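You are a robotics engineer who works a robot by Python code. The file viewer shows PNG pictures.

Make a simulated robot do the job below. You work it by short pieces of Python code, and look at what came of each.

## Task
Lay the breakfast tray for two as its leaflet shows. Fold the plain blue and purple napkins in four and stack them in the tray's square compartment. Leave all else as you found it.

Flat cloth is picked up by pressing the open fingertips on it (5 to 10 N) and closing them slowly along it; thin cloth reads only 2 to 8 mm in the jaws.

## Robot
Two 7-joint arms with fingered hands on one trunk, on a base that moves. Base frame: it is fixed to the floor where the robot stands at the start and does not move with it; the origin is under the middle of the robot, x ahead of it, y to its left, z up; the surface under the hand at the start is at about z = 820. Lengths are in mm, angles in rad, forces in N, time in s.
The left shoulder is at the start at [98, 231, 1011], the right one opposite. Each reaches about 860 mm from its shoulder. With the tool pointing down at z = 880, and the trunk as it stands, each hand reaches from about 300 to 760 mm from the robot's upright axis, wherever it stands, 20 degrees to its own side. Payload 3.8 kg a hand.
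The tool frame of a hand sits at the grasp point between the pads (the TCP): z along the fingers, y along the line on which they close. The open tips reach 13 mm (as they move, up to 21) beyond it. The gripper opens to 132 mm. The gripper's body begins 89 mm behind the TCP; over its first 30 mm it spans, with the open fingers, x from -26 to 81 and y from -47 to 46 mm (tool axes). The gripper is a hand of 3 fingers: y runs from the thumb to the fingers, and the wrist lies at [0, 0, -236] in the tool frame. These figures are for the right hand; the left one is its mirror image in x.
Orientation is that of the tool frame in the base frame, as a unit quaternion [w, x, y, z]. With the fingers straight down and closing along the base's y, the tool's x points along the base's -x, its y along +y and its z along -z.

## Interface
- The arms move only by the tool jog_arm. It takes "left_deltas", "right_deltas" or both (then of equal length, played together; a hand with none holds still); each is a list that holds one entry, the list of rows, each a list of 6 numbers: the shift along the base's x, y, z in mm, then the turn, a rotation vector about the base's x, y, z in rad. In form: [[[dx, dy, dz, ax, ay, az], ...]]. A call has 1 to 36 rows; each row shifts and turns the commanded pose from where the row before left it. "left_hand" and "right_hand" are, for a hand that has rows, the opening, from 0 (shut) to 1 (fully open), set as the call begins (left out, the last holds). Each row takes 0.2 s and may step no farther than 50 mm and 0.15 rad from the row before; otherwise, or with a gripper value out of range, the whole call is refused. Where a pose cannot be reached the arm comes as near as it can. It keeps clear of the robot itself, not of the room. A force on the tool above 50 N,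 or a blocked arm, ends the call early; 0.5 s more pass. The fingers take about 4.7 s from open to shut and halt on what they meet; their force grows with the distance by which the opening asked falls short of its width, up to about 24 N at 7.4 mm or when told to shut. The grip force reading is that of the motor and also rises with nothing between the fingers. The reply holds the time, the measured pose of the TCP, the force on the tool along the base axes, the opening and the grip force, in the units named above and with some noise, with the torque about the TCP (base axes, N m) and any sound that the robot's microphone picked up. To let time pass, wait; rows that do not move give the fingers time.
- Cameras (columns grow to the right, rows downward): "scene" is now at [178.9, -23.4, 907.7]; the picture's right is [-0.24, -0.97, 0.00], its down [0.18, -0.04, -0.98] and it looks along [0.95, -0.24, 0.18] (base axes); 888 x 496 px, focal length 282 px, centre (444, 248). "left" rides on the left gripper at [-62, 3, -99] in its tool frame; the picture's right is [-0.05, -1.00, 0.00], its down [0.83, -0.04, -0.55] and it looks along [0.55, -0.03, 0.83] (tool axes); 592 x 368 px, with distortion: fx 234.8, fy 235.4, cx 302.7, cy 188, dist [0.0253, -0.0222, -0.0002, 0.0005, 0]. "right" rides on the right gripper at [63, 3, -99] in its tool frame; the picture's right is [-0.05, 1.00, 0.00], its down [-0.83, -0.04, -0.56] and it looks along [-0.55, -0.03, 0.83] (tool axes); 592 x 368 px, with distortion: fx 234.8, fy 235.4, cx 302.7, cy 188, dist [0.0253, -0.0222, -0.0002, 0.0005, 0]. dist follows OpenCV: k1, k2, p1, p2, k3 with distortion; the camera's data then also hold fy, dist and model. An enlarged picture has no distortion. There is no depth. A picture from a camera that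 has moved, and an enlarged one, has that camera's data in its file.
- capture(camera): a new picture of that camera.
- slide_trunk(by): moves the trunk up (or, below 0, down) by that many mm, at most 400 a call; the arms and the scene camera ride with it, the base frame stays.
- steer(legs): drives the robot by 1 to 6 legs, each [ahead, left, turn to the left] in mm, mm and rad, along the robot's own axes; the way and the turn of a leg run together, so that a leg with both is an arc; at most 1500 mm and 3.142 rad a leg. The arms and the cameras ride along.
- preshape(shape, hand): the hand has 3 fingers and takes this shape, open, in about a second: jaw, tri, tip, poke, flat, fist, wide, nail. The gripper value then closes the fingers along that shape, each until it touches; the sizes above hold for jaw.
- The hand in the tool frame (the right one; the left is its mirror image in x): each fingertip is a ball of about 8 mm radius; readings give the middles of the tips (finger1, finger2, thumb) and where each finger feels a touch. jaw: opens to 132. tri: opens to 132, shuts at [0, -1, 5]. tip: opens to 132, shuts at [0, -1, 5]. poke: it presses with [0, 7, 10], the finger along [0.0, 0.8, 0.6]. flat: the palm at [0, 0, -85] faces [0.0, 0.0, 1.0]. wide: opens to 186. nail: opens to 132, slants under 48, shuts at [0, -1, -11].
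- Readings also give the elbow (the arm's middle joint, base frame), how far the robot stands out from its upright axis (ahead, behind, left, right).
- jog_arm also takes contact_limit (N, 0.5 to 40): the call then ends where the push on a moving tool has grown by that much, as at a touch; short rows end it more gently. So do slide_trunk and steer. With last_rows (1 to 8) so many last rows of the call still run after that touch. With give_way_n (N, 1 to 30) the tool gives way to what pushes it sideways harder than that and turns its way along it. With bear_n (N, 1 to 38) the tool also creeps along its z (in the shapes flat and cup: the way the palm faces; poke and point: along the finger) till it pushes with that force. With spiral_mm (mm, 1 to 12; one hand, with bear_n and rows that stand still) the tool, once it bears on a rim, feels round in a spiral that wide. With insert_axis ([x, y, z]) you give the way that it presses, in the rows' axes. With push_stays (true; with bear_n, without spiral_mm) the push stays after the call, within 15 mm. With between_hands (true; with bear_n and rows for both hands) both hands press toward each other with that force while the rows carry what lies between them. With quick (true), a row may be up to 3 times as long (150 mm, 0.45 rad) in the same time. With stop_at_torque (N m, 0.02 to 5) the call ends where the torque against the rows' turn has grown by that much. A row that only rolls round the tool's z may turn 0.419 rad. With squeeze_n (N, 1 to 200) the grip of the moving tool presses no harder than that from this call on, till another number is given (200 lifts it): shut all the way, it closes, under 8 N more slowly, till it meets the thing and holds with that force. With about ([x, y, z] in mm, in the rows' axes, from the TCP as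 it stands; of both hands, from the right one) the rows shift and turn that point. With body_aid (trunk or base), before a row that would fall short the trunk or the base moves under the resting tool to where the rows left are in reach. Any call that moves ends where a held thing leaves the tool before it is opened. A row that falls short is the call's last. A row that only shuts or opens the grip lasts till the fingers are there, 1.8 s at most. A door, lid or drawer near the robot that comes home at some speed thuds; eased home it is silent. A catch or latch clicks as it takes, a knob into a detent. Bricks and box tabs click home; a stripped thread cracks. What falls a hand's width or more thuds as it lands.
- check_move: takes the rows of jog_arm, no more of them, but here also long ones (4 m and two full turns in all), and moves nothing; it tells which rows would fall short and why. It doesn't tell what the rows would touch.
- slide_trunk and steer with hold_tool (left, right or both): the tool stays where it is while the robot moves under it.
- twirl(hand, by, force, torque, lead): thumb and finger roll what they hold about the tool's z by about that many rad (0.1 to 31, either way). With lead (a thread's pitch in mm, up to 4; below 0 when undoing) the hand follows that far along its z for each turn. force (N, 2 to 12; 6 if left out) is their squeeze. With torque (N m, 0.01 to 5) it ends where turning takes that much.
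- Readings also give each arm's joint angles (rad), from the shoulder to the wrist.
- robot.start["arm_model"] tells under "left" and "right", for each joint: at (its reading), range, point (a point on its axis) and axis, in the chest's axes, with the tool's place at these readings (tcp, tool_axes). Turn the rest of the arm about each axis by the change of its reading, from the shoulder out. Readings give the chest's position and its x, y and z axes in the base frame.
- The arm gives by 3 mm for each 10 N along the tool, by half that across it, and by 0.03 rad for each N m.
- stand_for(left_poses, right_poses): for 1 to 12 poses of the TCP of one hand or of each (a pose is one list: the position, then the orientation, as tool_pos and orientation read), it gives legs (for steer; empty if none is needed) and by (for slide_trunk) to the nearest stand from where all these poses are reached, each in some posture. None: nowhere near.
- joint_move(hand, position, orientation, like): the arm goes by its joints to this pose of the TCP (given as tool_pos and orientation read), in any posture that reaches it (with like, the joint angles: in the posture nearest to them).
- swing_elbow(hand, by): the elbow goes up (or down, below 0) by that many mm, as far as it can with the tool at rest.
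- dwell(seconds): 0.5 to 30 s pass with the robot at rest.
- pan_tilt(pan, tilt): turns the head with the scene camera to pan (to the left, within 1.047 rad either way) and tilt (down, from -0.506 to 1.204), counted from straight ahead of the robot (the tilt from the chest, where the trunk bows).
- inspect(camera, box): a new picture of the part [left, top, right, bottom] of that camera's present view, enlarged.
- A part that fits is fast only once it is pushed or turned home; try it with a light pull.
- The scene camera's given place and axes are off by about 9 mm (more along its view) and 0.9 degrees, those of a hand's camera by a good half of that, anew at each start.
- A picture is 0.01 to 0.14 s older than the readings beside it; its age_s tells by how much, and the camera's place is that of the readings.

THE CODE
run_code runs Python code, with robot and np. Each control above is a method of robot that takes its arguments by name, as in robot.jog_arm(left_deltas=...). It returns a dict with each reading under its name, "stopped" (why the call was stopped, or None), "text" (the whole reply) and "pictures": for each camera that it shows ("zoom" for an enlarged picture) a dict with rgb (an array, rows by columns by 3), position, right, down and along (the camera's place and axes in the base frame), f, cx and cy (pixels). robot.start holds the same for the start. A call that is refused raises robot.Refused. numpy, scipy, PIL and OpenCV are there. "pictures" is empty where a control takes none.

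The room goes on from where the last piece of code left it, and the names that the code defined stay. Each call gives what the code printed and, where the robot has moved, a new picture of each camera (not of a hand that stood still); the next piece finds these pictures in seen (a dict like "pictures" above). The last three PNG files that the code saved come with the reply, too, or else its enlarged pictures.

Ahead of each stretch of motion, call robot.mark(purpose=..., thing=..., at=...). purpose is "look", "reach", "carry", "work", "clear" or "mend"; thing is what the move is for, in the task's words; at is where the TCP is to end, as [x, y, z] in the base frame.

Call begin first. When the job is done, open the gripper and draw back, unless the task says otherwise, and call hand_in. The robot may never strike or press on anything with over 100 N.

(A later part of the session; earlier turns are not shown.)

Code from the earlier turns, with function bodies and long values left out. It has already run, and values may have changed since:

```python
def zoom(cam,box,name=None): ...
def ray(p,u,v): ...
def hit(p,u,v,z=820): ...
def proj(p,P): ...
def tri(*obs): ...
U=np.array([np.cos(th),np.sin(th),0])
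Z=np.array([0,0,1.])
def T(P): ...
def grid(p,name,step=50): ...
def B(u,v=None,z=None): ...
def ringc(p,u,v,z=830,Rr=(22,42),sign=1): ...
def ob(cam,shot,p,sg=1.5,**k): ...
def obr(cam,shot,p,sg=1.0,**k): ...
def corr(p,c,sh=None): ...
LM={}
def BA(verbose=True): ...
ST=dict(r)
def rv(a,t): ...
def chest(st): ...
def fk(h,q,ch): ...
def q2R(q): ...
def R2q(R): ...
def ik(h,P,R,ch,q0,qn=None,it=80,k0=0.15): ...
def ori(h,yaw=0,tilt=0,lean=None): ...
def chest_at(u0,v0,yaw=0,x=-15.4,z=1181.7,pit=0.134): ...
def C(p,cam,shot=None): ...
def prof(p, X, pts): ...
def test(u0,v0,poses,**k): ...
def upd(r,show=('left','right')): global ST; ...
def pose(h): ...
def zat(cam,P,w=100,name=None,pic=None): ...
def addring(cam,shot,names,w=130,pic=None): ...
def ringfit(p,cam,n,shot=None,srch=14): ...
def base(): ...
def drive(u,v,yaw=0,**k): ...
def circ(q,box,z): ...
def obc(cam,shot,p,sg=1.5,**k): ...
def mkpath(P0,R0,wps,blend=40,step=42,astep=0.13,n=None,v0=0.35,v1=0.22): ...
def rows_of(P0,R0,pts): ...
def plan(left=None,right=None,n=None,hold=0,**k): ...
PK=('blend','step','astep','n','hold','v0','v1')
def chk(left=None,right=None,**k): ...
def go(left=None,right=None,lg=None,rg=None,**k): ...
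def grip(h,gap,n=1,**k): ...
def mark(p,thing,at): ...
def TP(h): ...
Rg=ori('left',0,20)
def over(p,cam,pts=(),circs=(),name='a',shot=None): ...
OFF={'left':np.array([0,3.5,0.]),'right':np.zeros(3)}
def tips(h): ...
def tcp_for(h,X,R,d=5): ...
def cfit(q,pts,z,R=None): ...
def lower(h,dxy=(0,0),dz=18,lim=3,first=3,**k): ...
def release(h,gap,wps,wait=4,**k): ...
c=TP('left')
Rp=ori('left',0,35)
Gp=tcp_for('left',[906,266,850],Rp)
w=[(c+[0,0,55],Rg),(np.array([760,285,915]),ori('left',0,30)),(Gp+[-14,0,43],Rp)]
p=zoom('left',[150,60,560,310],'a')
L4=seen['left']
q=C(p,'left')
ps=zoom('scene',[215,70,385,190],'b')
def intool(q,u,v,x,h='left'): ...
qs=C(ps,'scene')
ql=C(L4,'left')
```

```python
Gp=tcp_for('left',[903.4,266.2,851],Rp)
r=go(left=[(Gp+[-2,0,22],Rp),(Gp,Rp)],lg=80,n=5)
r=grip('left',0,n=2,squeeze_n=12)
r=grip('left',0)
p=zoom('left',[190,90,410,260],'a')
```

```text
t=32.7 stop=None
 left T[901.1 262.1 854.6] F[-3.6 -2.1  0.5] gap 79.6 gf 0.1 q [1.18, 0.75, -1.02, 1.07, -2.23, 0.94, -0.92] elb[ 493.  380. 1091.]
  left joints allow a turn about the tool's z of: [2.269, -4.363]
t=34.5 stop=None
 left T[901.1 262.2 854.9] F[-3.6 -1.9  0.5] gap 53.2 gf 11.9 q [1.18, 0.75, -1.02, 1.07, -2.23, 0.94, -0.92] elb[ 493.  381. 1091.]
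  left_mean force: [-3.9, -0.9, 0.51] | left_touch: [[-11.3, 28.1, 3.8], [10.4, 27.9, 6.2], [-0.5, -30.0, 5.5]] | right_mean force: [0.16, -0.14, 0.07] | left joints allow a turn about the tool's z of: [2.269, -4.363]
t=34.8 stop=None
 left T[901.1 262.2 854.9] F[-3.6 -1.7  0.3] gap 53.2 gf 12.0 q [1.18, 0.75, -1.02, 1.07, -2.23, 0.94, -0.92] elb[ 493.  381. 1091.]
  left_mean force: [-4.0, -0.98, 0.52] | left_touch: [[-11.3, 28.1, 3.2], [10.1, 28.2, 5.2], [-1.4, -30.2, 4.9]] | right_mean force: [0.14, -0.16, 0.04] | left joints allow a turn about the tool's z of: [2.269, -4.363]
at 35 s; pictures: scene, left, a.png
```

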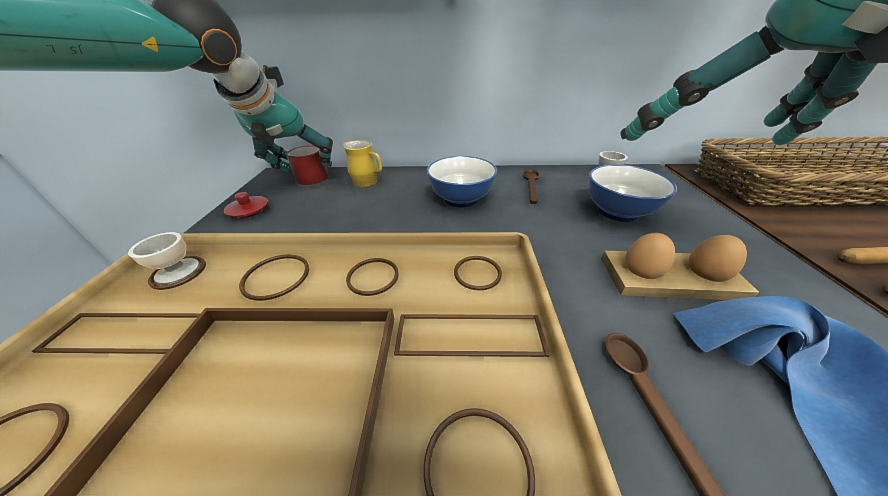

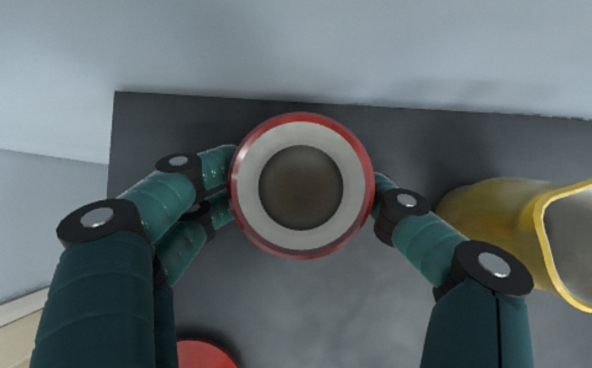

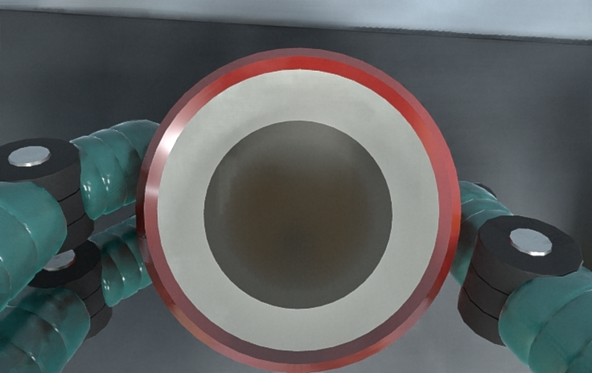

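```python
g0=TP('left');X,R,e=circ(C(p,'left'),(136,47,460,None),871);print(T(X),R,e)
off=(T(X)-g0)*[1,1,0];print(off)
H=np.r_[T(LM['rP'])[:2]+[-1.5,-1],g0[2]+19]-off
w=[(g0+[-8,2,40],Rp),(np.array([790,250,g0[2]+48]),Rp),(H+[5,2,28],Rp),(H,Rp)]
t=chk(left=w,blend=25)
if 'every row' in t:
    mark('carry','red pot',H-[0,0,12]);r=go(left=w,blend=25,step=36)
    p=zoom('left',[190,90,410,260],'a');p2=zat('scene',LM['rP']+[0,0,20],170,'b')
```

```text
[903.2 265.7 871. ] 30.08728490716556 1.5063505998114124e-12
[2.  3.5 0. ]
11 rows: every row is in reach
left fingertips at the last pose, as now bent (base frame): [[668.0, 72.0, 877.0], [649.0, 77.0, 863.0], [641.0, 6.0, 871.0]]
t=37.8 stop=None
 left T[619.4 194.1 873.6] F[-3.6 -1.8 -0.6] gap 52.8 gf 12.6 q [0.87, 1.08, -1.04, 2.34, -2.6, 1.47, -0.16] elb[ 402.  482. 1079.]
  left_touch: [[-11.1, 27.8, 4.9], [9.9, 27.2, 6.1], [-0.8, -28.6, 4.1]] | left joints allow a turn about the tool's z of: [4.014, -3.84]
at 38 s; pictures: scene, left, a.png, b.png
```

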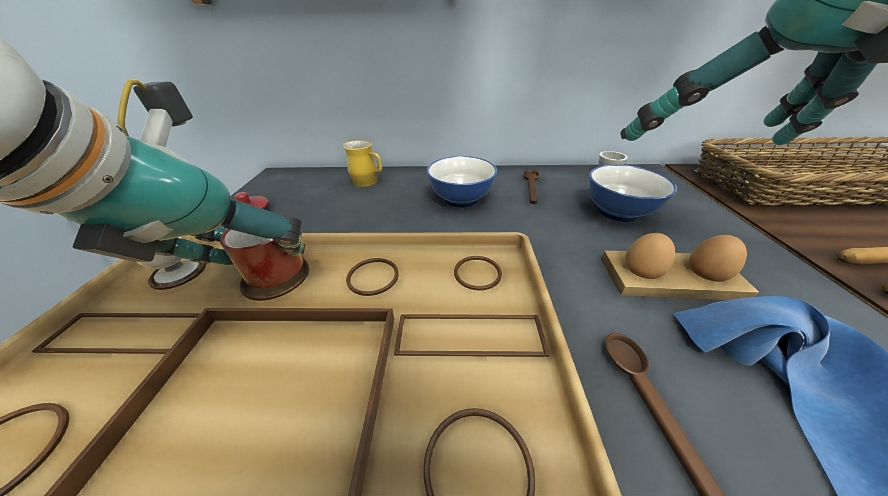

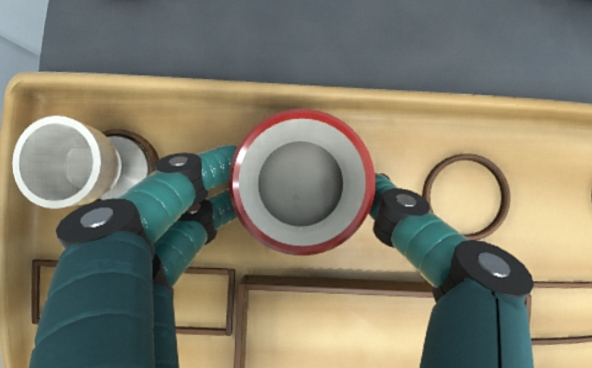

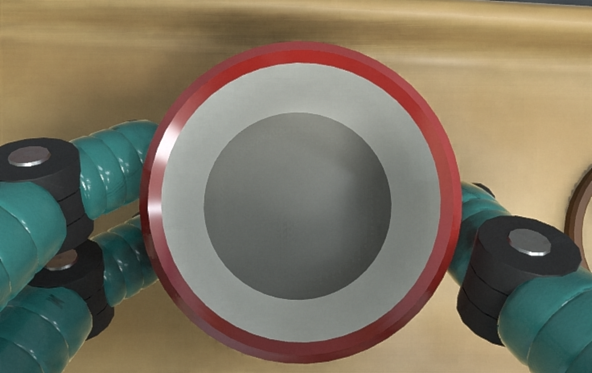

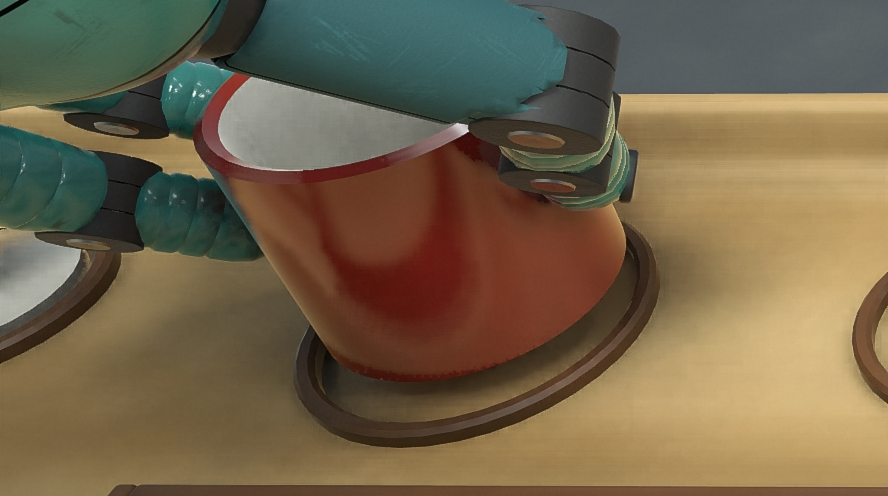

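```python
q=C(p2,'scene')
print('ring',cfit(q,[(294,385),(318,425),(400,447),(500,428),(590,380),(645,320),(660,282),(648,242)],825))
for z in(834,836,838): print('base',cfit(q,[(335,360),(370,377),(420,381),(480,372),(540,345),(590,308),(620,270)],z))
q=C(p,'left');X,R,e=circ(q,(140,41,463,364),889.7);print('rim',T(X),R);X,R,e=circ(q,(204,112,391,300),840);print('inside',T(X),R)
pj=zat('left',LM['rJ'],130);uv,X,R,c=ringfit(pj,'left','rJ');print('rJ off',T(X-LM['rJ']),R,c,'->rP',T(LM['rP']+X-LM['rJ']))
pc=zat('left',LM['c_fl'],130,'c');print(proj(C(pc,'left'),LM['sL_fr']))
```

```text
ring (array([625.8, 200.2, 825. ]), 36.7, 0.4)
base (array([628.2, 199. , 834. ]), 29.9, 0.5)
base (array([626. , 197.1, 836. ]), 29.6, 0.5)
base (array([623.9, 195.3, 838. ]), 29.3, 0.5)
rim [622.9 196.6 889.7] 29.992674666938505
inside [624.  196.6 840. ] 26.403005083922682
rJ off [-1.5  0.   0. ] 26.442176414871255 -56.52378900991362 ->rP [621.7 197.9 827.1]
[254.  124.3]
at 38 s; pictures: c.png
```

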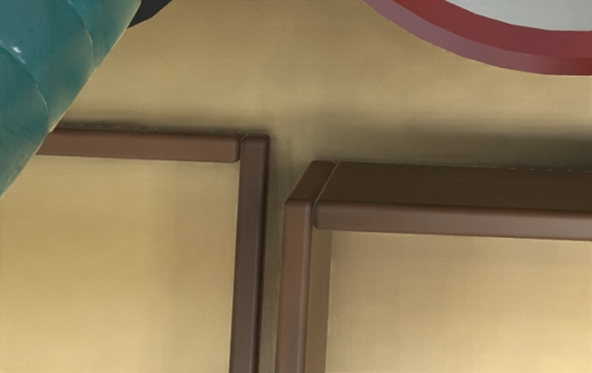

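```python
r=lower('left',(-2,1.8),18);print(TP('left')[2]-g0[2])
p2=zat('scene',LM['rP']+[0,0,20],170,'b')
```

```text
t=39.5 stop=stopped in row 6 (left hand): the force on the tool changed by as much as was asked; the commanded pose now lies on the row's line, as far along as the tool got
 left T[617.3 195.7 863.6] F[-3.6 -1.4  1.4] gap 52.8 gf 12.0 q [0.85, 1.07, -1.06, 2.33, -2.63, 1.45, -0.16] elb[ 398.  483. 1074.]
  left_touch: [[-10.9, 27.9, 4.9], [9.7, 27.8, 6.8], [-0.4, -29.7, 4.3]] | left joints allow a turn about the tool's z of: [4.014, -3.665] | stopped in row 6 (left hand): the force on the tool changed by as much as was asked; the commanded pose now lies on the row's line, as far along as the tool got
8.700000000000045
at 40 s; pictures: scene, left, b.png
```

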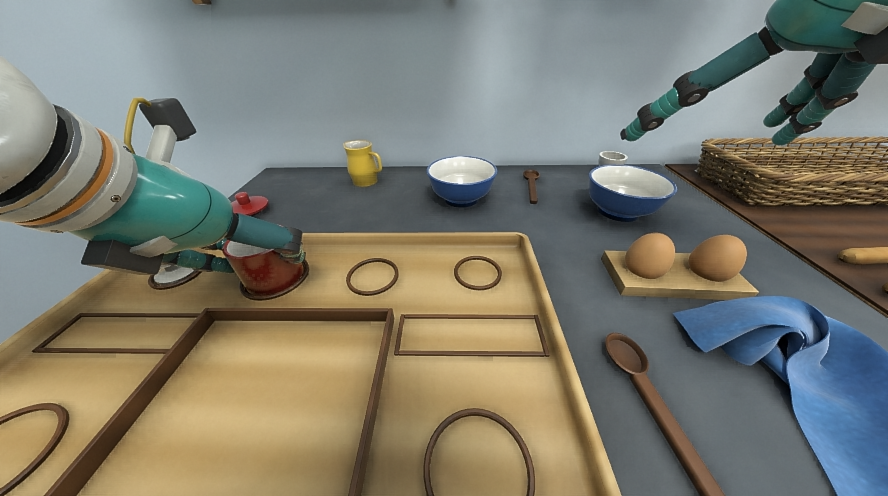

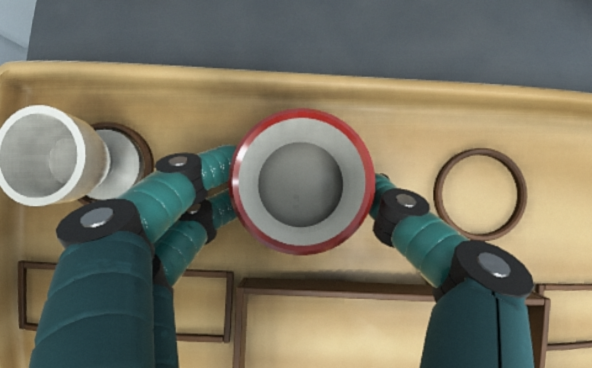

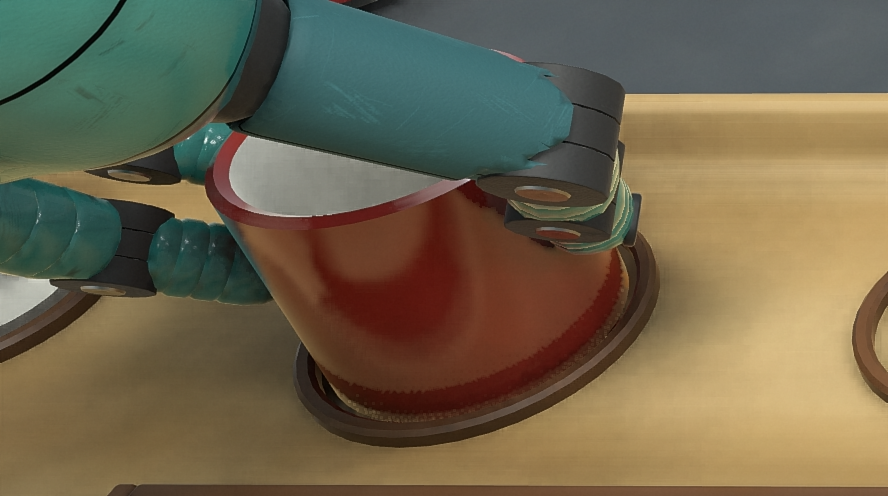

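```python
c=TP('left');Rj=ori('left',30,30);Gj=tcp_for('left',[886.6,157.5,848],Rj);Rj2=ori('left',52,30)
pre=Gj+T(rv(Z,np.radians(30))@U)*-22+[0,0,55]
w=[(c+[-3,0,55],Rp),(np.array([760,170,918]),ori('left',15,32)),(pre,Rj)]
t=chk(left=w);chk(left=w+[(Gj,Rj),(Gj+[-20,0,45],Rj),(np.array([620,83,895]),Rj2),(np.array([620,83,858]),Rj2)])
ch=chest(ST)
for P,R in[(pre,Rj),(np.array([620,83,858]),Rj2)]:
    q,e,er,pts=ik('left',B(P),R,ch,ST['left_joint angles']);print(e,q.round(2).tolist(),T(pts[3]),T(pts[5]))
if 'every row' in t:
    mark('clear','red pot',c+[0,0,55]);r=grip('left',76,n=3)
    mark('reach','yellow jug',Gj);r=go(left=w,lg=78)
    p=zoom('left',[150,30,460,260],'a');p2=zat('scene',LM['rP']+[0,0,20],170,'b')
```

```text
11 rows: every row is in reach
left fingertips at the last pose, as now bent (base frame): [[879.0, -31.0, 909.0], [859.0, -38.0, 897.0], [888.0, -101.0, 904.0]]
20 rows: every row is in reach
left fingertips at the last pose, as now bent (base frame): [[611.0, -32.0, 859.0], [595.0, -46.0, 847.0], [646.0, -93.0, 854.0]]
1.7877775840959238e-06 [1.37, 0.44, -0.99, 1.01, -2.43, 1.47, -0.26] [ 532.1  271.1 1110.8] [ 764.8   83.  1112.1]
0.022764545123799558 [1.25, 0.46, -1.26, 1.81, -2.31, 1.99, 0.82] [ 515.8  287.2 1068.7] [ 547.2  -10.2 1062.7]
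t=41.1 stop=None
 left T[617.3 195.7 863.6] F[-3.6 -1.7  0.4] gap 74.1 gf 0.0 q [0.85, 1.07, -1.06, 2.33, -2.63, 1.45, -0.16] elb[ 398.  483. 1074.]
  left_mean force: [-3.94, -0.88, 0.89] | right_mean force: [0.02, -0.26, -0.21] | left joints allow a turn about the tool's z of: [4.014, -3.665]
t=43.7 stop=None
 left T[866.5 141.8 907.9] F[-2.8 -1.2  0.2] gap 77.4 gf 0.0 q [1.38, 0.44, -1.01, 1.0, -2.41, 1.47, -0.25] elb[ 533.  270. 1114.]
  left joints allow a turn about the tool's z of: [2.967, -3.491]
at 44 s; pictures: scene, left, a.png, b.png
```

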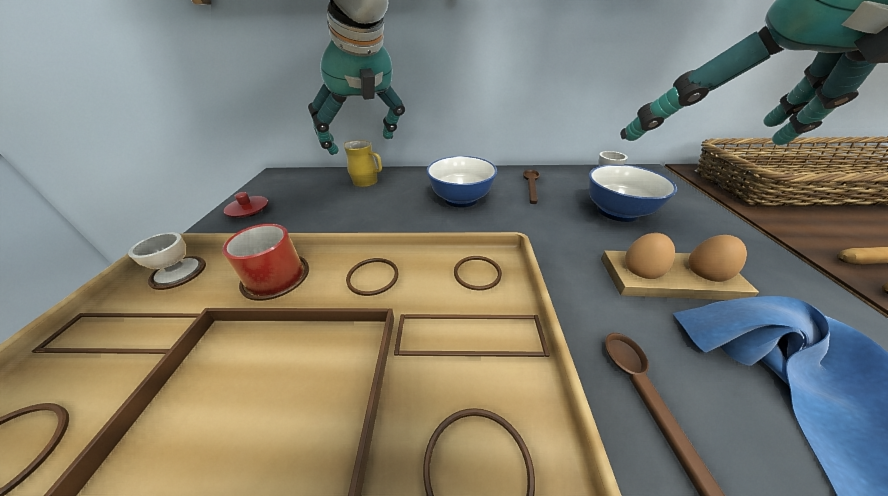

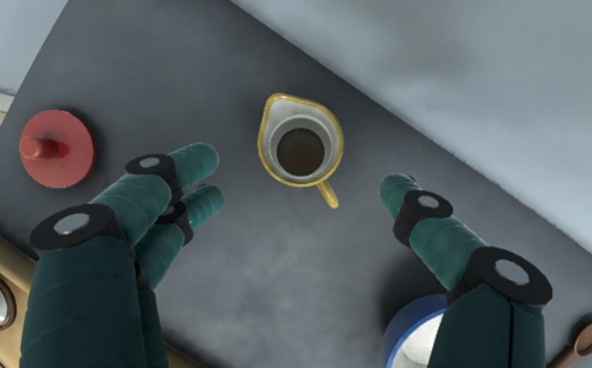

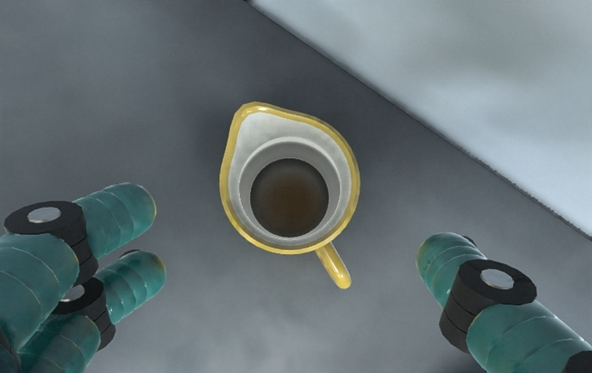

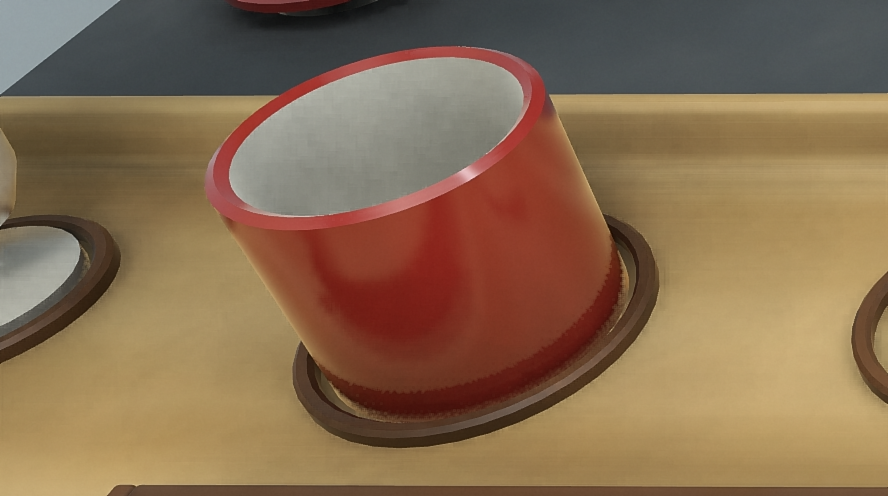

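```python
q=C(p,'left');X,R,e=cfit(q,[(220,190),(232,225),(260,247),(290,255),(325,245),(350,220),(361,185),(352,150)],888);print(X,R,e)
X2,R2,e=circ(q,(250,158,329,238),821);print(T(X2),R2)
hd=T(hit(q,345,286,866));sp=T(hit(q,246,104,888));a=np.degrees(np.arctan2(*(hd-sp)[[1,0]]));print(hd,sp,a)
Rj=ori('left',24,28);JC=np.r_[(X[:2]+T(X2)[:2])/2,848];Gj=tcp_for('left',JC,Rj)
r=go(left=[(Gj+[-7,-3,28],Rj),(Gj,Rj)],lg=76,n=6)
r=grip('left',0,n=2,squeeze_n=12)
r=grip('left',0)
p=zoom('left',[190,90,410,260],'a')
```

```text
[885.5 157.6 888. ] 24.0 0.2
[886.2 157.7 821. ] 20.356378992678682
[865.8 118.  866. ] [899.7 184.5 888. ] -117.01987797444183
t=45.2 stop=None
 left T[885.7 153.7 851.3] F[-2.4 -1.4  0.3] gap 77.2 gf 0.0 q [1.34, 0.4, -1.03, 0.83, -2.38, 1.25, -0.43] elb[ 528.  263. 1094.]
  left joints allow a turn about the tool's z of: [2.618, -3.665]
t=47.3 stop=None
 left T[885.7 153.6 851.8] F[-2.5 -1.6  0.3] gap 44.9 gf 12.2 q [1.34, 0.4, -1.03, 0.83, -2.38, 1.25, -0.42] elb[ 529.  264. 1094.]
  left_mean force: [-2.81, -0.76, 0.39] | left_touch: [[-8.7, 23.7, 4.8], [9.2, 26.2, 5.0], [1.0, -24.7, 4.9]] | right_mean force: [0.05, 0.01, -0.09] | left joints allow a turn about the tool's z of: [2.618, -3.665]
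t=47.6 stop=None
 left T[885.7 153.6 851.7] F[-2.4 -1.5  0.3] gap 44.9 gf 11.8 q [1.34, 0.4, -1.03, 0.83, -2.38, 1.25, -0.42] elb[ 529.  264. 1094.]
  left_mean force: [-2.73, -0.75, 0.4] | left_touch: [[-8.7, 24.3, 4.7], [9.1, 26.8, 5.5], [1.0, -24.7, 5.2]] | right_mean force: [0.07, -0.03, -0.05] | left joints allow a turn about the tool's z of: [2.618, -3.665]
at 48 s; pictures: scene, left, a.png
```

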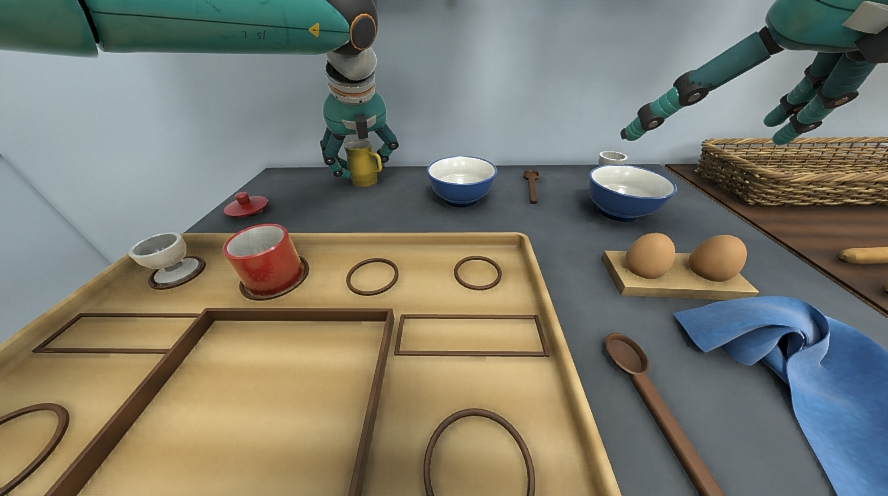

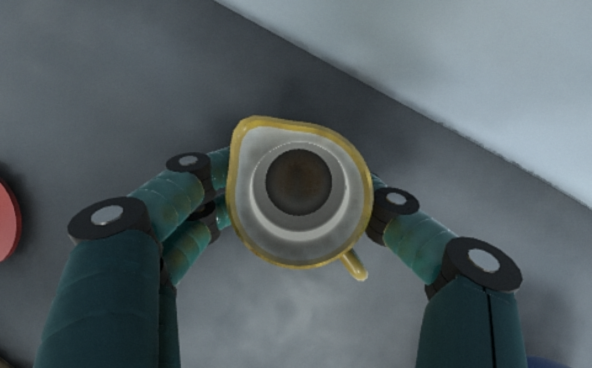

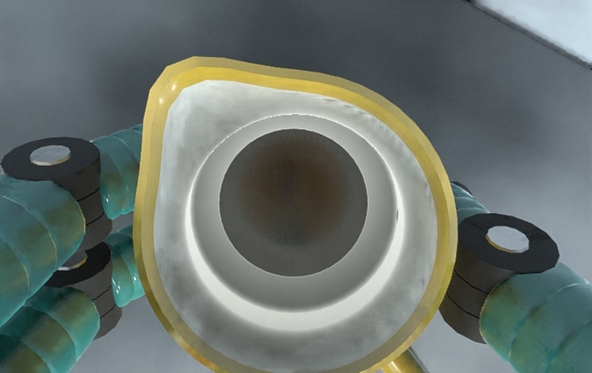

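```python
g0=TP('left');q=C(p,'left');X2,R2,e=circ(q,(219,128,368,277),821);print(T(X2),R2)
off=T(rv(Z,np.radians(26))@B((T(X2)-g0)*[1,1,0]));print(off);Rj2=ori('left',50,28)
H=np.r_[T(LM['rJ'])[:2]+[-2,0],g0[2]+19]-off
w=[(g0+[-8,-3,42],Rj),(np.array([760,110,g0[2]+50]),ori('left',38,28)),(H+[5,1,30],Rj2),(H,Rj2)]
t=chk(left=w,blend=25)
if 'every row' in t:
    mark('carry','yellow jug',H-[0,0,12]);r=go(left=w,blend=25,step=36)
    p=zoom('left',[190,90,410,260],'a');p2=zat('scene',LM['rJ']+[0,0,20],170,'b')
```

```text
[885.6 158.  821. ] 20.51074428842799
[-2.   3.9  0. ]
11 rows: every row is in reach
left fingertips at the last pose, as now bent (base frame): [[617.0, -36.0, 872.0], [599.0, -47.0, 861.0], [644.0, -92.0, 867.0]]
t=50.5 stop=None
 left T[622.2  82.3 871. ] F[-1.5 -1.  -0.6] gap 44.9 gf 11.9 q [1.54, 0.54, -1.53, 1.83, -2.02, 1.72, 0.94] elb[ 539.  285. 1159.]
  left_touch: [[-8.7, 23.9, 4.7], [8.5, 25.5, 4.5], [0.9, -24.5, 5.3]] | left joints allow a turn about the tool's z of: [4.014, -2.269]
at 50 s; pictures: scene, left, a.png, b.png
```

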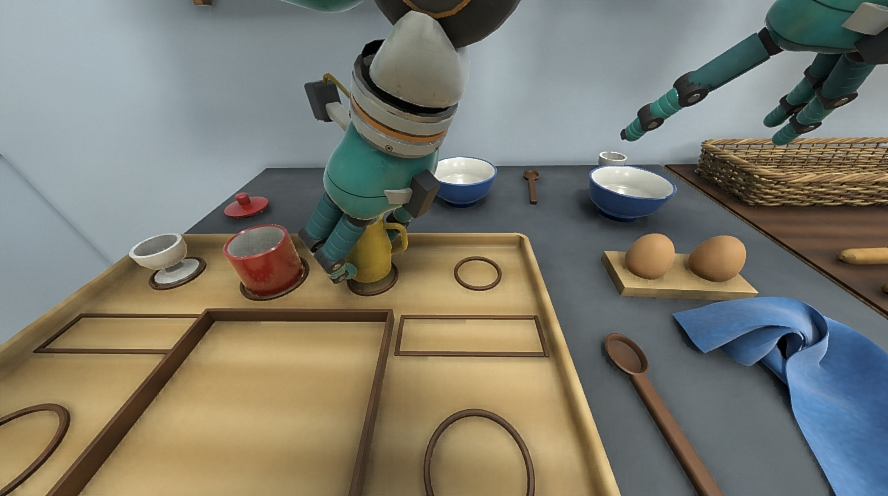

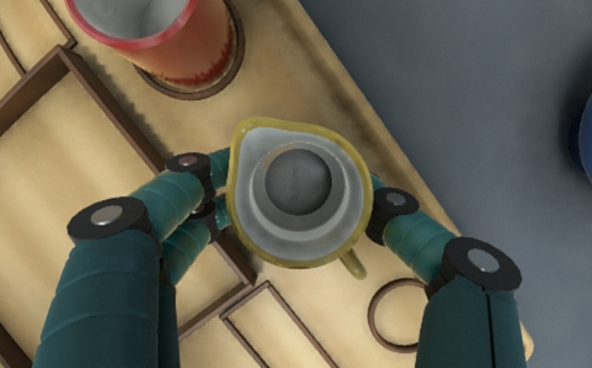

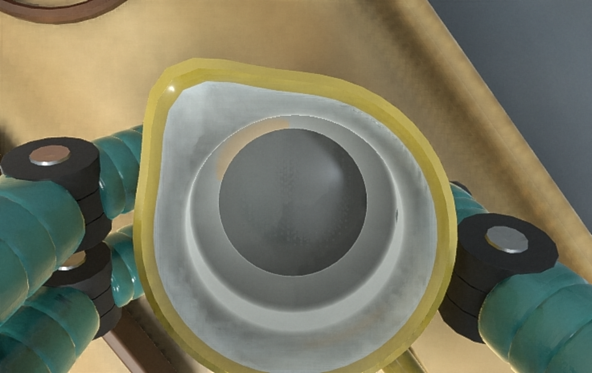

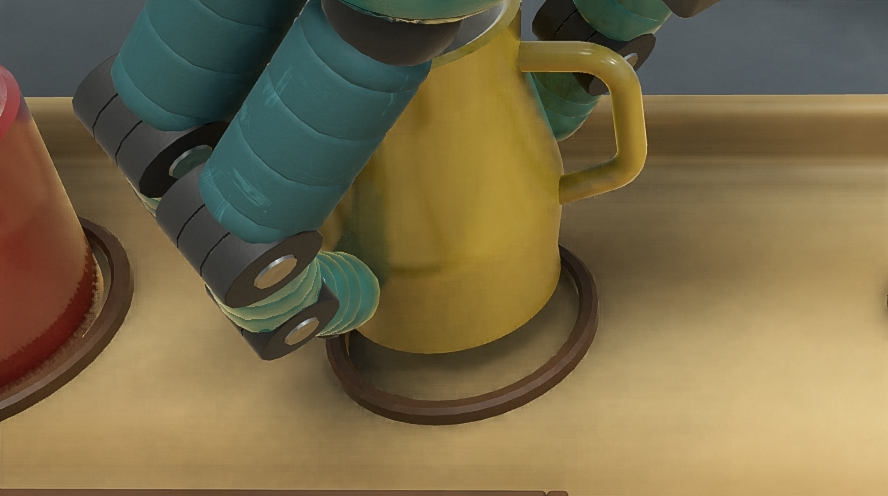

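```python
q=C(p2,'scene')
print('ring',cfit(q,[(326,350),(345,395),(390,419),(440,426),(500,415),(560,381),(592,335),(598,305),(585,265)],825))
for z in(834,836): print('base',cfit(q,[(365,337),(395,349),(430,353),(470,347),(510,331),(545,303),(559,275)],z))
q=C(p,'left');X,R,e=circ(q,(218,128,367,276),840);print('inside',T(X),R)
pj=zat('left',LM['rCR'],130);uv,X,R,c=ringfit(pj,'left','rCR');print('rCR off',T(X-LM['rCR']),R,c)
q=C(seen['left'],'left');print(T(hit(q,267,285,829)-LM['sR_fl']),T(hit(q,71,43,829)-LM['sL_fr']),T(LM['rJ']))
```

```text
ring (array([625.,  87., 825.]), 29.6, 0.7)
base (array([630.6,  89.3, 834. ]), 23.6, 0.1)
base (array([628.4,  88.5, 836. ]), 23.4, 0.1)
inside [619.3  86.  840. ] 20.47780950075074
rCR off [-7.2  0.9  0. ] 23.66913697964405 -53.39754264352114
[-6.7 -1.8  0.1] [-8.8 -0.7  0.9] [622.5  85.8 828. ]
at 50 s; pictures: 151_zoom.png
```

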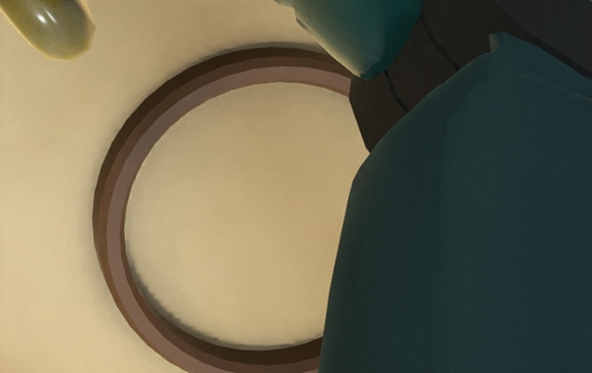

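```python
r=lower('left',(-4,-1.2),18);print(TP('left')[2]-g0[2])
p2=zat('scene',LM['rJ']+[0,0,20],170,'b')
```

```text
t=52.3 stop=stopped in row 7 (left hand): the force on the tool changed by as much as was asked; the commanded pose now lies on the row's line, as far along as the tool got
 left T[618.4  80.2 859.8] F[-1.3 -0.8 -0.5] gap 44.9 gf 12.2 q [1.52, 0.52, -1.54, 1.83, -2.04, 1.71, 0.96] elb[ 538.  283. 1151.]
  left_touch: [[-8.5, 24.2, 4.8], [8.1, 26.2, 5.5], [1.5, -24.3, 5.9]] | left joints allow a turn about the tool's z of: [4.014, -2.269] | stopped in row 7 (left hand): the force on the tool changed by as much as was asked; the commanded pose now lies on the row's line, as far along as the tool got
8.099999999999909
at 52 s; pictures: scene, left, b.png
```

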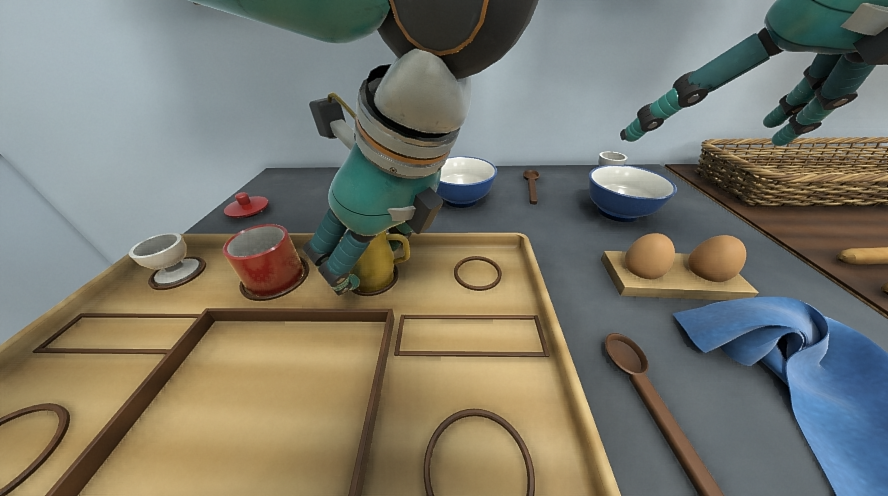

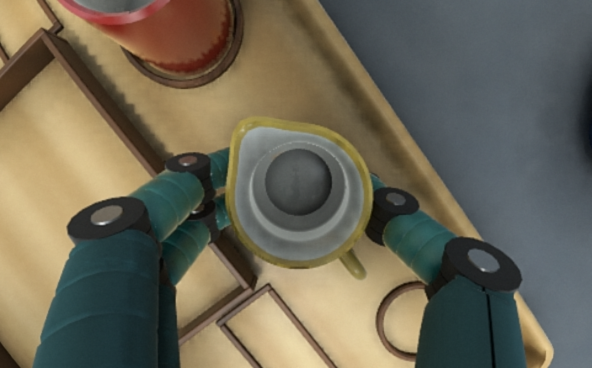

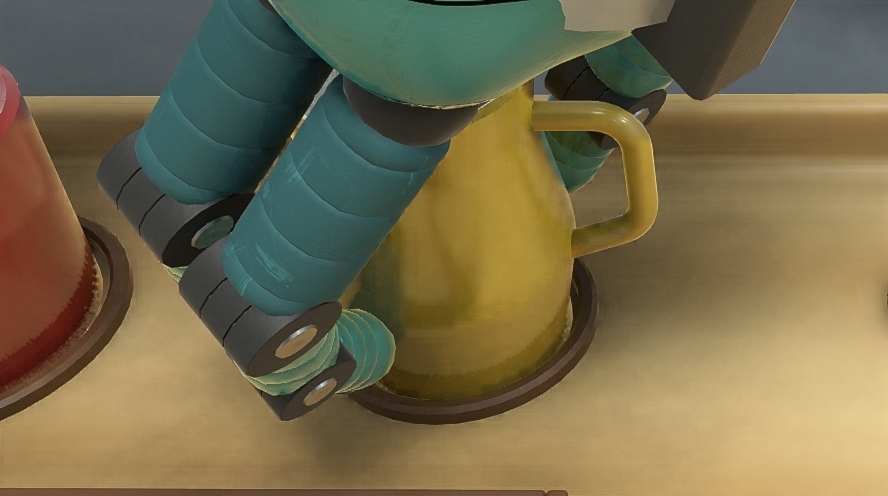

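```python
c=TP('left');Rl=ori('left',0,13);Gl=tcp_for('left',[782,322,844],Rl)
wl=[(c+[-4,-5,72],Rj2),(np.array([690,220,925]),ori('left',20,22)),(Gl+[-12,0,36],Rl)]
Rb=ori('right',0,33);Gb=tcp_for('right',[893,-293,851],Rb)
wr=[(np.array([800,-283,935]),Rb),(Gb+[-14,0,42],Rb)]
t=chk(left=wl,right=wr)
if 'every row' in t:
    mark('clear','yellow jug',c+[0,0,72]);r=grip('left',70,n=3)
    mark('reach','egg cup',Gb);r=go(left=wl,right=wr,lg=62,rg=76)
    p=zoom('right',[150,60,460,260],'a');p2=zoom('scene',[560,80,720,190],'b');p3=zoom('left',[150,60,460,260],'c')
```

```text
12 rows: every row is in reach
left fingertips at the last pose, as now bent (base frame): [[842.0, 154.0, 882.0], [819.0, 161.0, 877.0], [816.0, 98.0, 880.0]]
right fingertips at the last pose, as now bent (base frame): [[777.0, -567.0, 900.0], [757.0, -562.0, 887.0], [802.0, -420.0, 894.0]]
t=53.9 stop=None
 left T[618.6  80.4 859.9] F[-1.4 -0.9 -0.1] gap 69.1 gf 0.0 q [1.52, 0.52, -1.54, 1.83, -2.04, 1.71, 0.96] elb[ 538.  283. 1151.]
  left_mean force: [-1.66, -0.42, -0.07] | right_mean force: [-0.14, -0.23, 0.11] | left joints allow a turn about the tool's z of: [4.014, -2.269]
t=56.8 stop=None
 left T[768.3 318.6 883.9] F[-1.1 -0.9  0.3] gap 62.0 gf 0.1 q [1.43, 1.12, -1.47, 1.43, -1.63, 1.1, -0.93] elb[ 462.  453. 1197.]
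 right T[ 875.6 -292.5  897.3] F[0.  0.2 0.3] gap 75.9 gf 0.0 q [1.15, 0.88, -0.93, 1.25, -2.16, 1.07, -0.95] elb[ 476. -420. 1108.]
  left joints allow a turn about the tool's z of: [2.094, -3.84] | right joints allow a turn about the tool's z of: [4.363, -2.094]
at 57 s; pictures: scene, right, left, a.png, b.png, c.png
```

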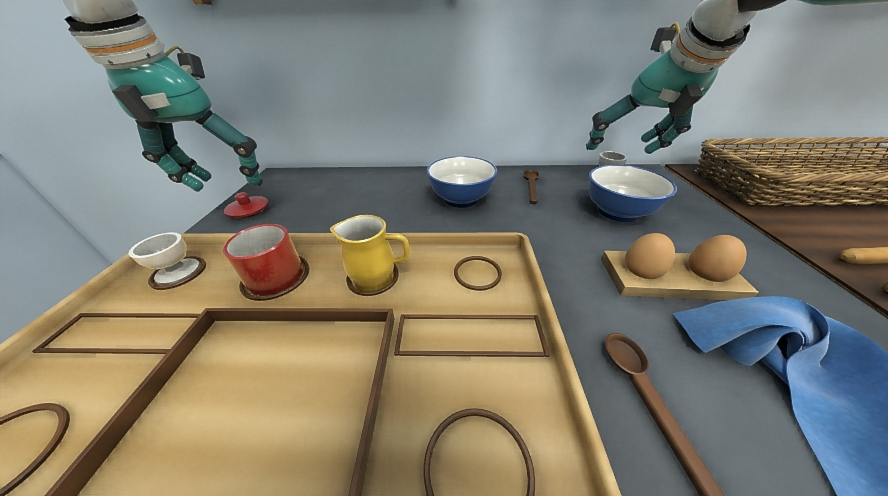

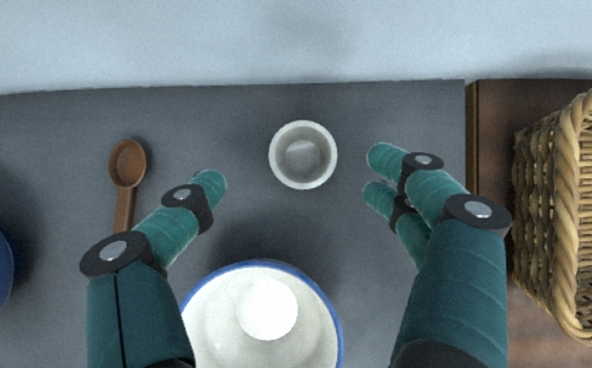

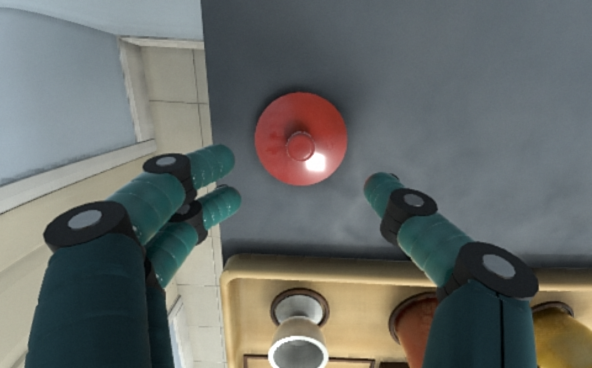

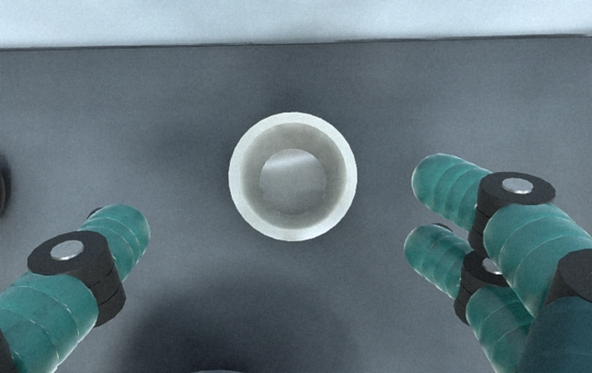

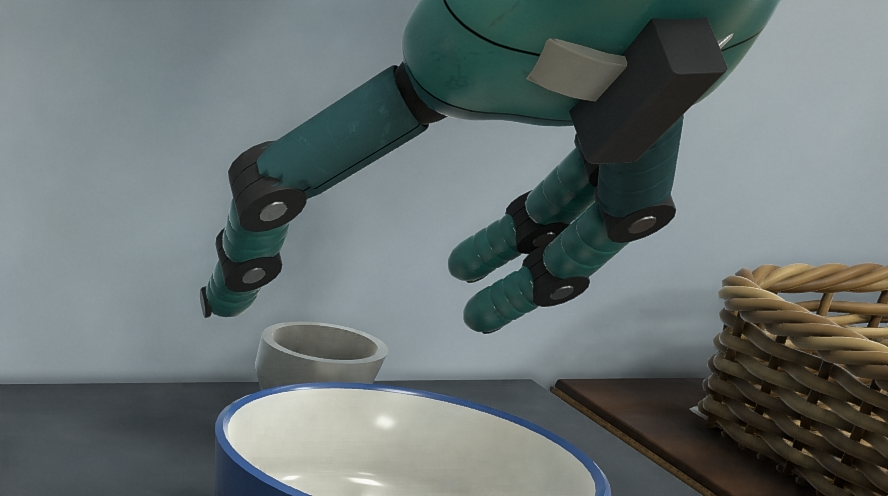

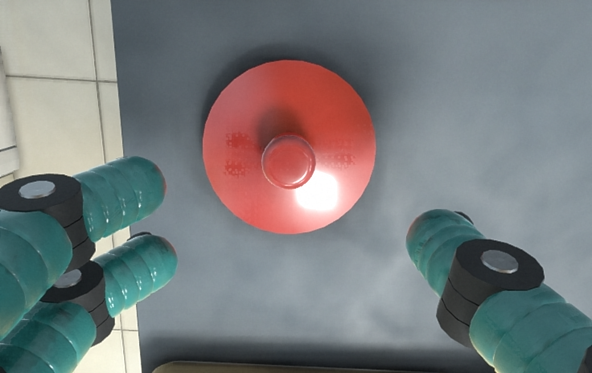

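```python
pLid=p3;R5=seen['right']
q=C(p,'right');X,R,e=circ(q,(228,112,357,241),861);print(T(X),R)
print([intool(q,*uv,x,'right') for uv,x in[((435,178),12),((427,247),-12),((125,228),0)]],ST['right_fingertips'])
qs=C(p2,'scene');print([intool(qs,*uv,x,'right') for uv,x in[((470,261),12),((487,310),-12),((228,297),0)]])
over(p,'right',tips('right'),[(X,22.6)],'a');over(p2,'scene',tips('right'),[(X,22.6)],'b')
q=C(R5,'right');print('spoon2',T(hit(q,127,162,828)),T(hit(q,124,225,824)))
```

```text
[ 893.8 -294.3  861. ] 22.513744980787813
[array([12. , 38.9,  3.1]), array([-12. ,  40.8,   6. ]), array([  0. , -44.6,   3.7])] [[11.7, 45.1, 5.3], [-12.2, 44.4, 5.9], [-0.9, -46.5, 4.5]]
[array([12. , 44.8, 15.2]), array([-12. ,  44.3,  12.9]), array([  0. , -46.1,  19.3])]
spoon2 [ 897.7 -152.7  828. ] [ 846.7 -144.3  824. ]
at 57 s; pictures: a.png, b.png
```

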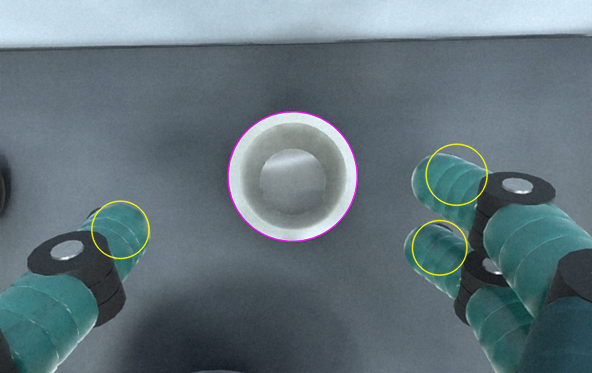

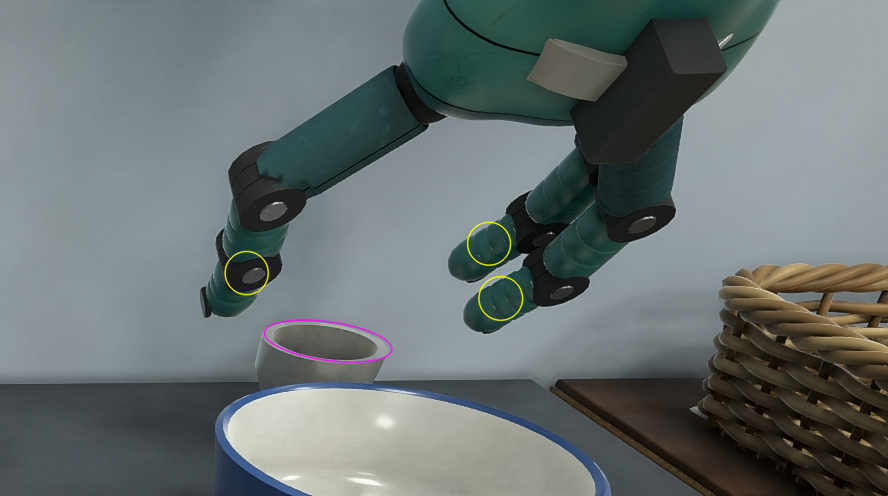

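```python
q=C(p,'right');P,R=pose('right');o=[]
for a,b,t in zip([(439,179),(429,248),(122,229)],[(469,261),(486,311),(230,296)],ST['right_fingertips']):
    X,e=tri((q,*a),(qs,*b));o.append(R.T@(X-P)-t);print(o[-1],e,T(R@o[-1]))
print(np.mean(o,0))
```

```text
[-3.4 -3.4  5.3] [1.0, 1.0] [ 0.   3.4 -6.3]
[-2.5 -2.3  3.9] [0.7, 0.7] [ 0.   2.3 -4.6]
[-4.5 -3.   7.4] [0.1, 0.1] [ 0.3  3.  -8.7]
[-3.5 -2.9  5.5]
at 57 s; pictures: none, as the robot has not moved
```

```python
OFF['right']=np.array([-3.2,-2.8,5.0])
Gb=tcp_for('right',[893.7,-294,851],Rb);print(Gb)
r=go(right=[(Gb+[-3,0,20],Rb),(Gb,Rb)],rg=66,n=5)
r=grip('right',0,n=2,squeeze_n=9)
r=grip('right',0)
p=zoom('right',[190,90,410,260],'a');p2=zoom('scene',[560,100,720,210],'b')
```

```text
[ 890.9 -296.8  861.1]
t=58.2 stop=None
 right T[ 891.4 -297.4  861.3] F[ 0.  -0.1  0.4] gap 66.0 gf 0.1 q [1.15, 0.81, -0.95, 1.09, -2.17, 0.98, -1.02] elb[ 484. -401. 1093.]
  right joints allow a turn about the tool's z of: [4.363, -2.094]
t=60.2 stop=None
 right T[ 891.5 -297.5  861.4] F[0.  0.  0.4] gap 37.8 gf 6.3 q [1.15, 0.81, -0.95, 1.09, -2.17, 0.98, -1.02] elb[ 484. -401. 1093.]
  left_mean force: [-1.05, -0.56, 0.42] | right_mean force: [0.14, 0.02, 0.21] | right_touch: [[10.9, 20.6, 4.7], [-8.4, 19.6, 3.0], [1.0, -20.6, 3.4]] | right joints allow a turn about the tool's z of: [4.363, -2.094]
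t=60.5 stop=None
 right T[ 891.5 -297.5  861.4] F[-0.   0.2  0.4] gap 37.8 gf 6.5 q [1.15, 0.81, -0.95, 1.09, -2.17, 0.98, -1.02] elb[ 484. -401. 1093.]
  left_mean force: [-1.09, -0.57, 0.43] | right_mean force: [0.1, -0.01, 0.2] | right_touch: [[10.6, 21.1, 4.7], [-7.7, 20.3, 3.2], [1.0, -20.9, 3.7]] | right joints allow a turn about the tool's z of: [4.363, -2.094]
at 61 s; pictures: scene, right, a.png, b.png
```

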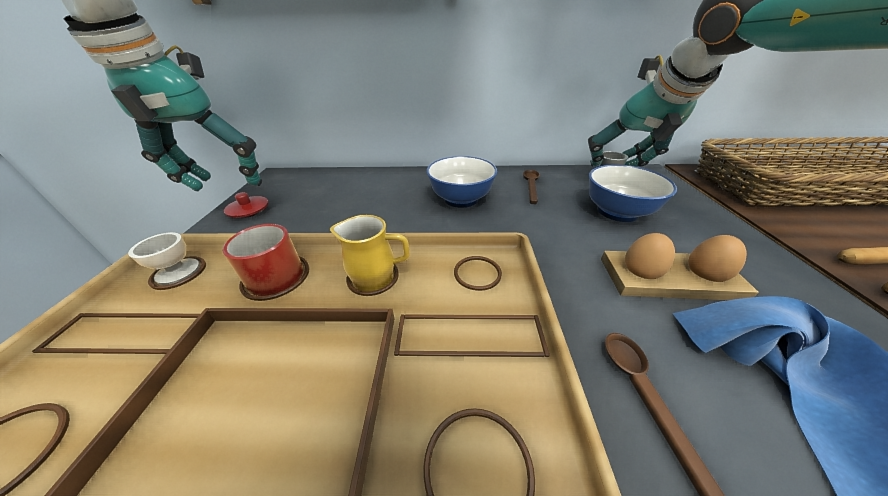

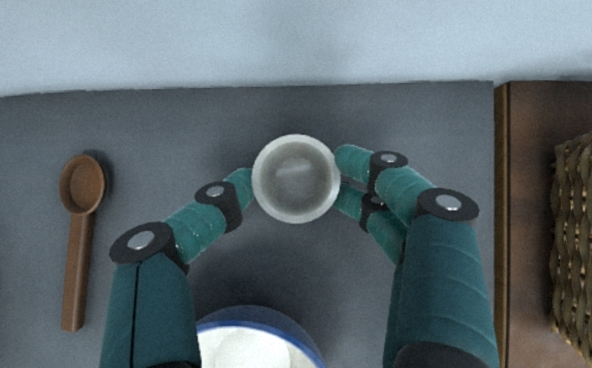

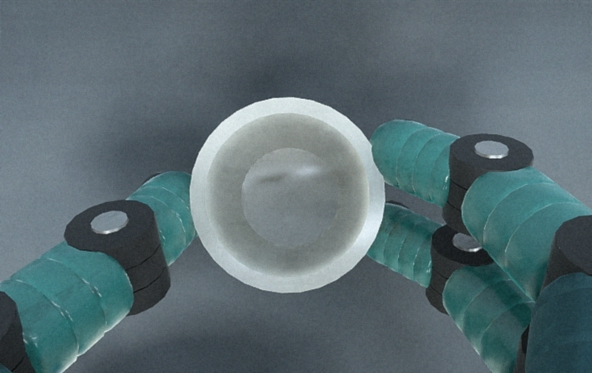

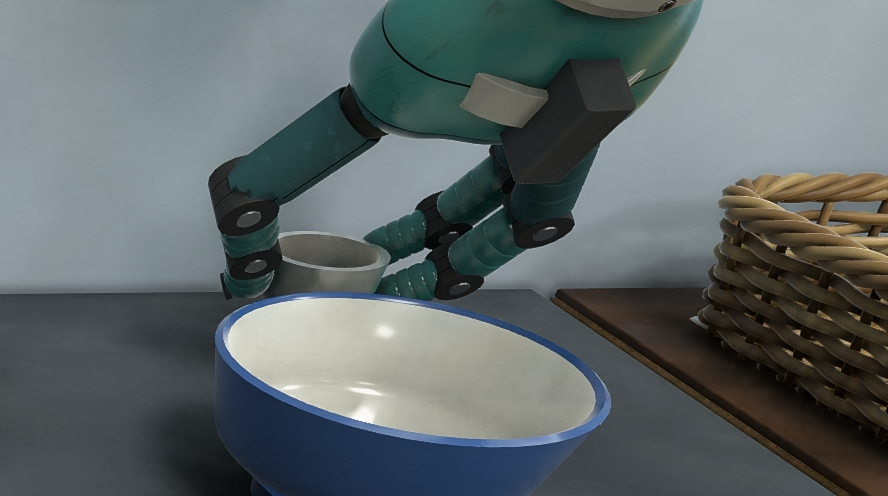

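```python
g0=TP('right');q=C(p,'right');X,R,e=circ(q,(190,97,385,293),861);print(T(X),R)
X2,R2,e=circ(q,(242,148,339,247),838);print(T(X2),R2)
Rb2=ori('right',32,33);off=T(rv(Z,np.radians(32))@B((T(X)-g0)*[1,1,0]));print(off)
H=np.r_[T(LM['rCR'])[:2],g0[2]+19]-off
w=[(g0+[-5,5,45],Rb),(np.array([840,-200,g0[2]+66]),ori('right',10,33)),(np.array([720,-100,g0[2]+66]),ori('right',25,33)),(H+[4,-2,34],Rb2),(H,Rb2)]
t=chk(right=w,blend=30)
if 'every row' in t:
    mark('carry','egg cup',H-[0,0,12]);r=go(right=w,blend=30,step=36)
    p=zoom('right',[190,90,410,260],'a');p2=zat('scene',LM['rCR']+[0,0,20],170,'b')
```

```text
[ 893.6 -295.7  861. ] 22.4410085627485
[ 893.3 -295.5  838. ] 13.42415300142135
[0.8 2.7 0. ]
14 rows: every row is in reach
right fingertips at the last pose, as now bent (base frame): [[623.0, -205.0, 883.0], [603.0, -209.0, 870.0], [595.0, -156.0, 877.0]]
t=64.2 stop=None
 right T[627.9 -34.7 880.2] F[ 0.4 -0.2 -0.5] gap 37.8 gf 6.1 q [1.06, 0.77, -1.11, 2.15, -2.44, 1.34, -0.6] elb[ 473. -397. 1061.]
  right_touch: [[11.0, 20.7, 5.6], [-8.0, 20.6, 2.3], [1.7, -21.0, 4.1]] | right joints allow a turn about the tool's z of: [4.363, -3.84]
at 64 s; pictures: scene, right, a.png, b.png
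```

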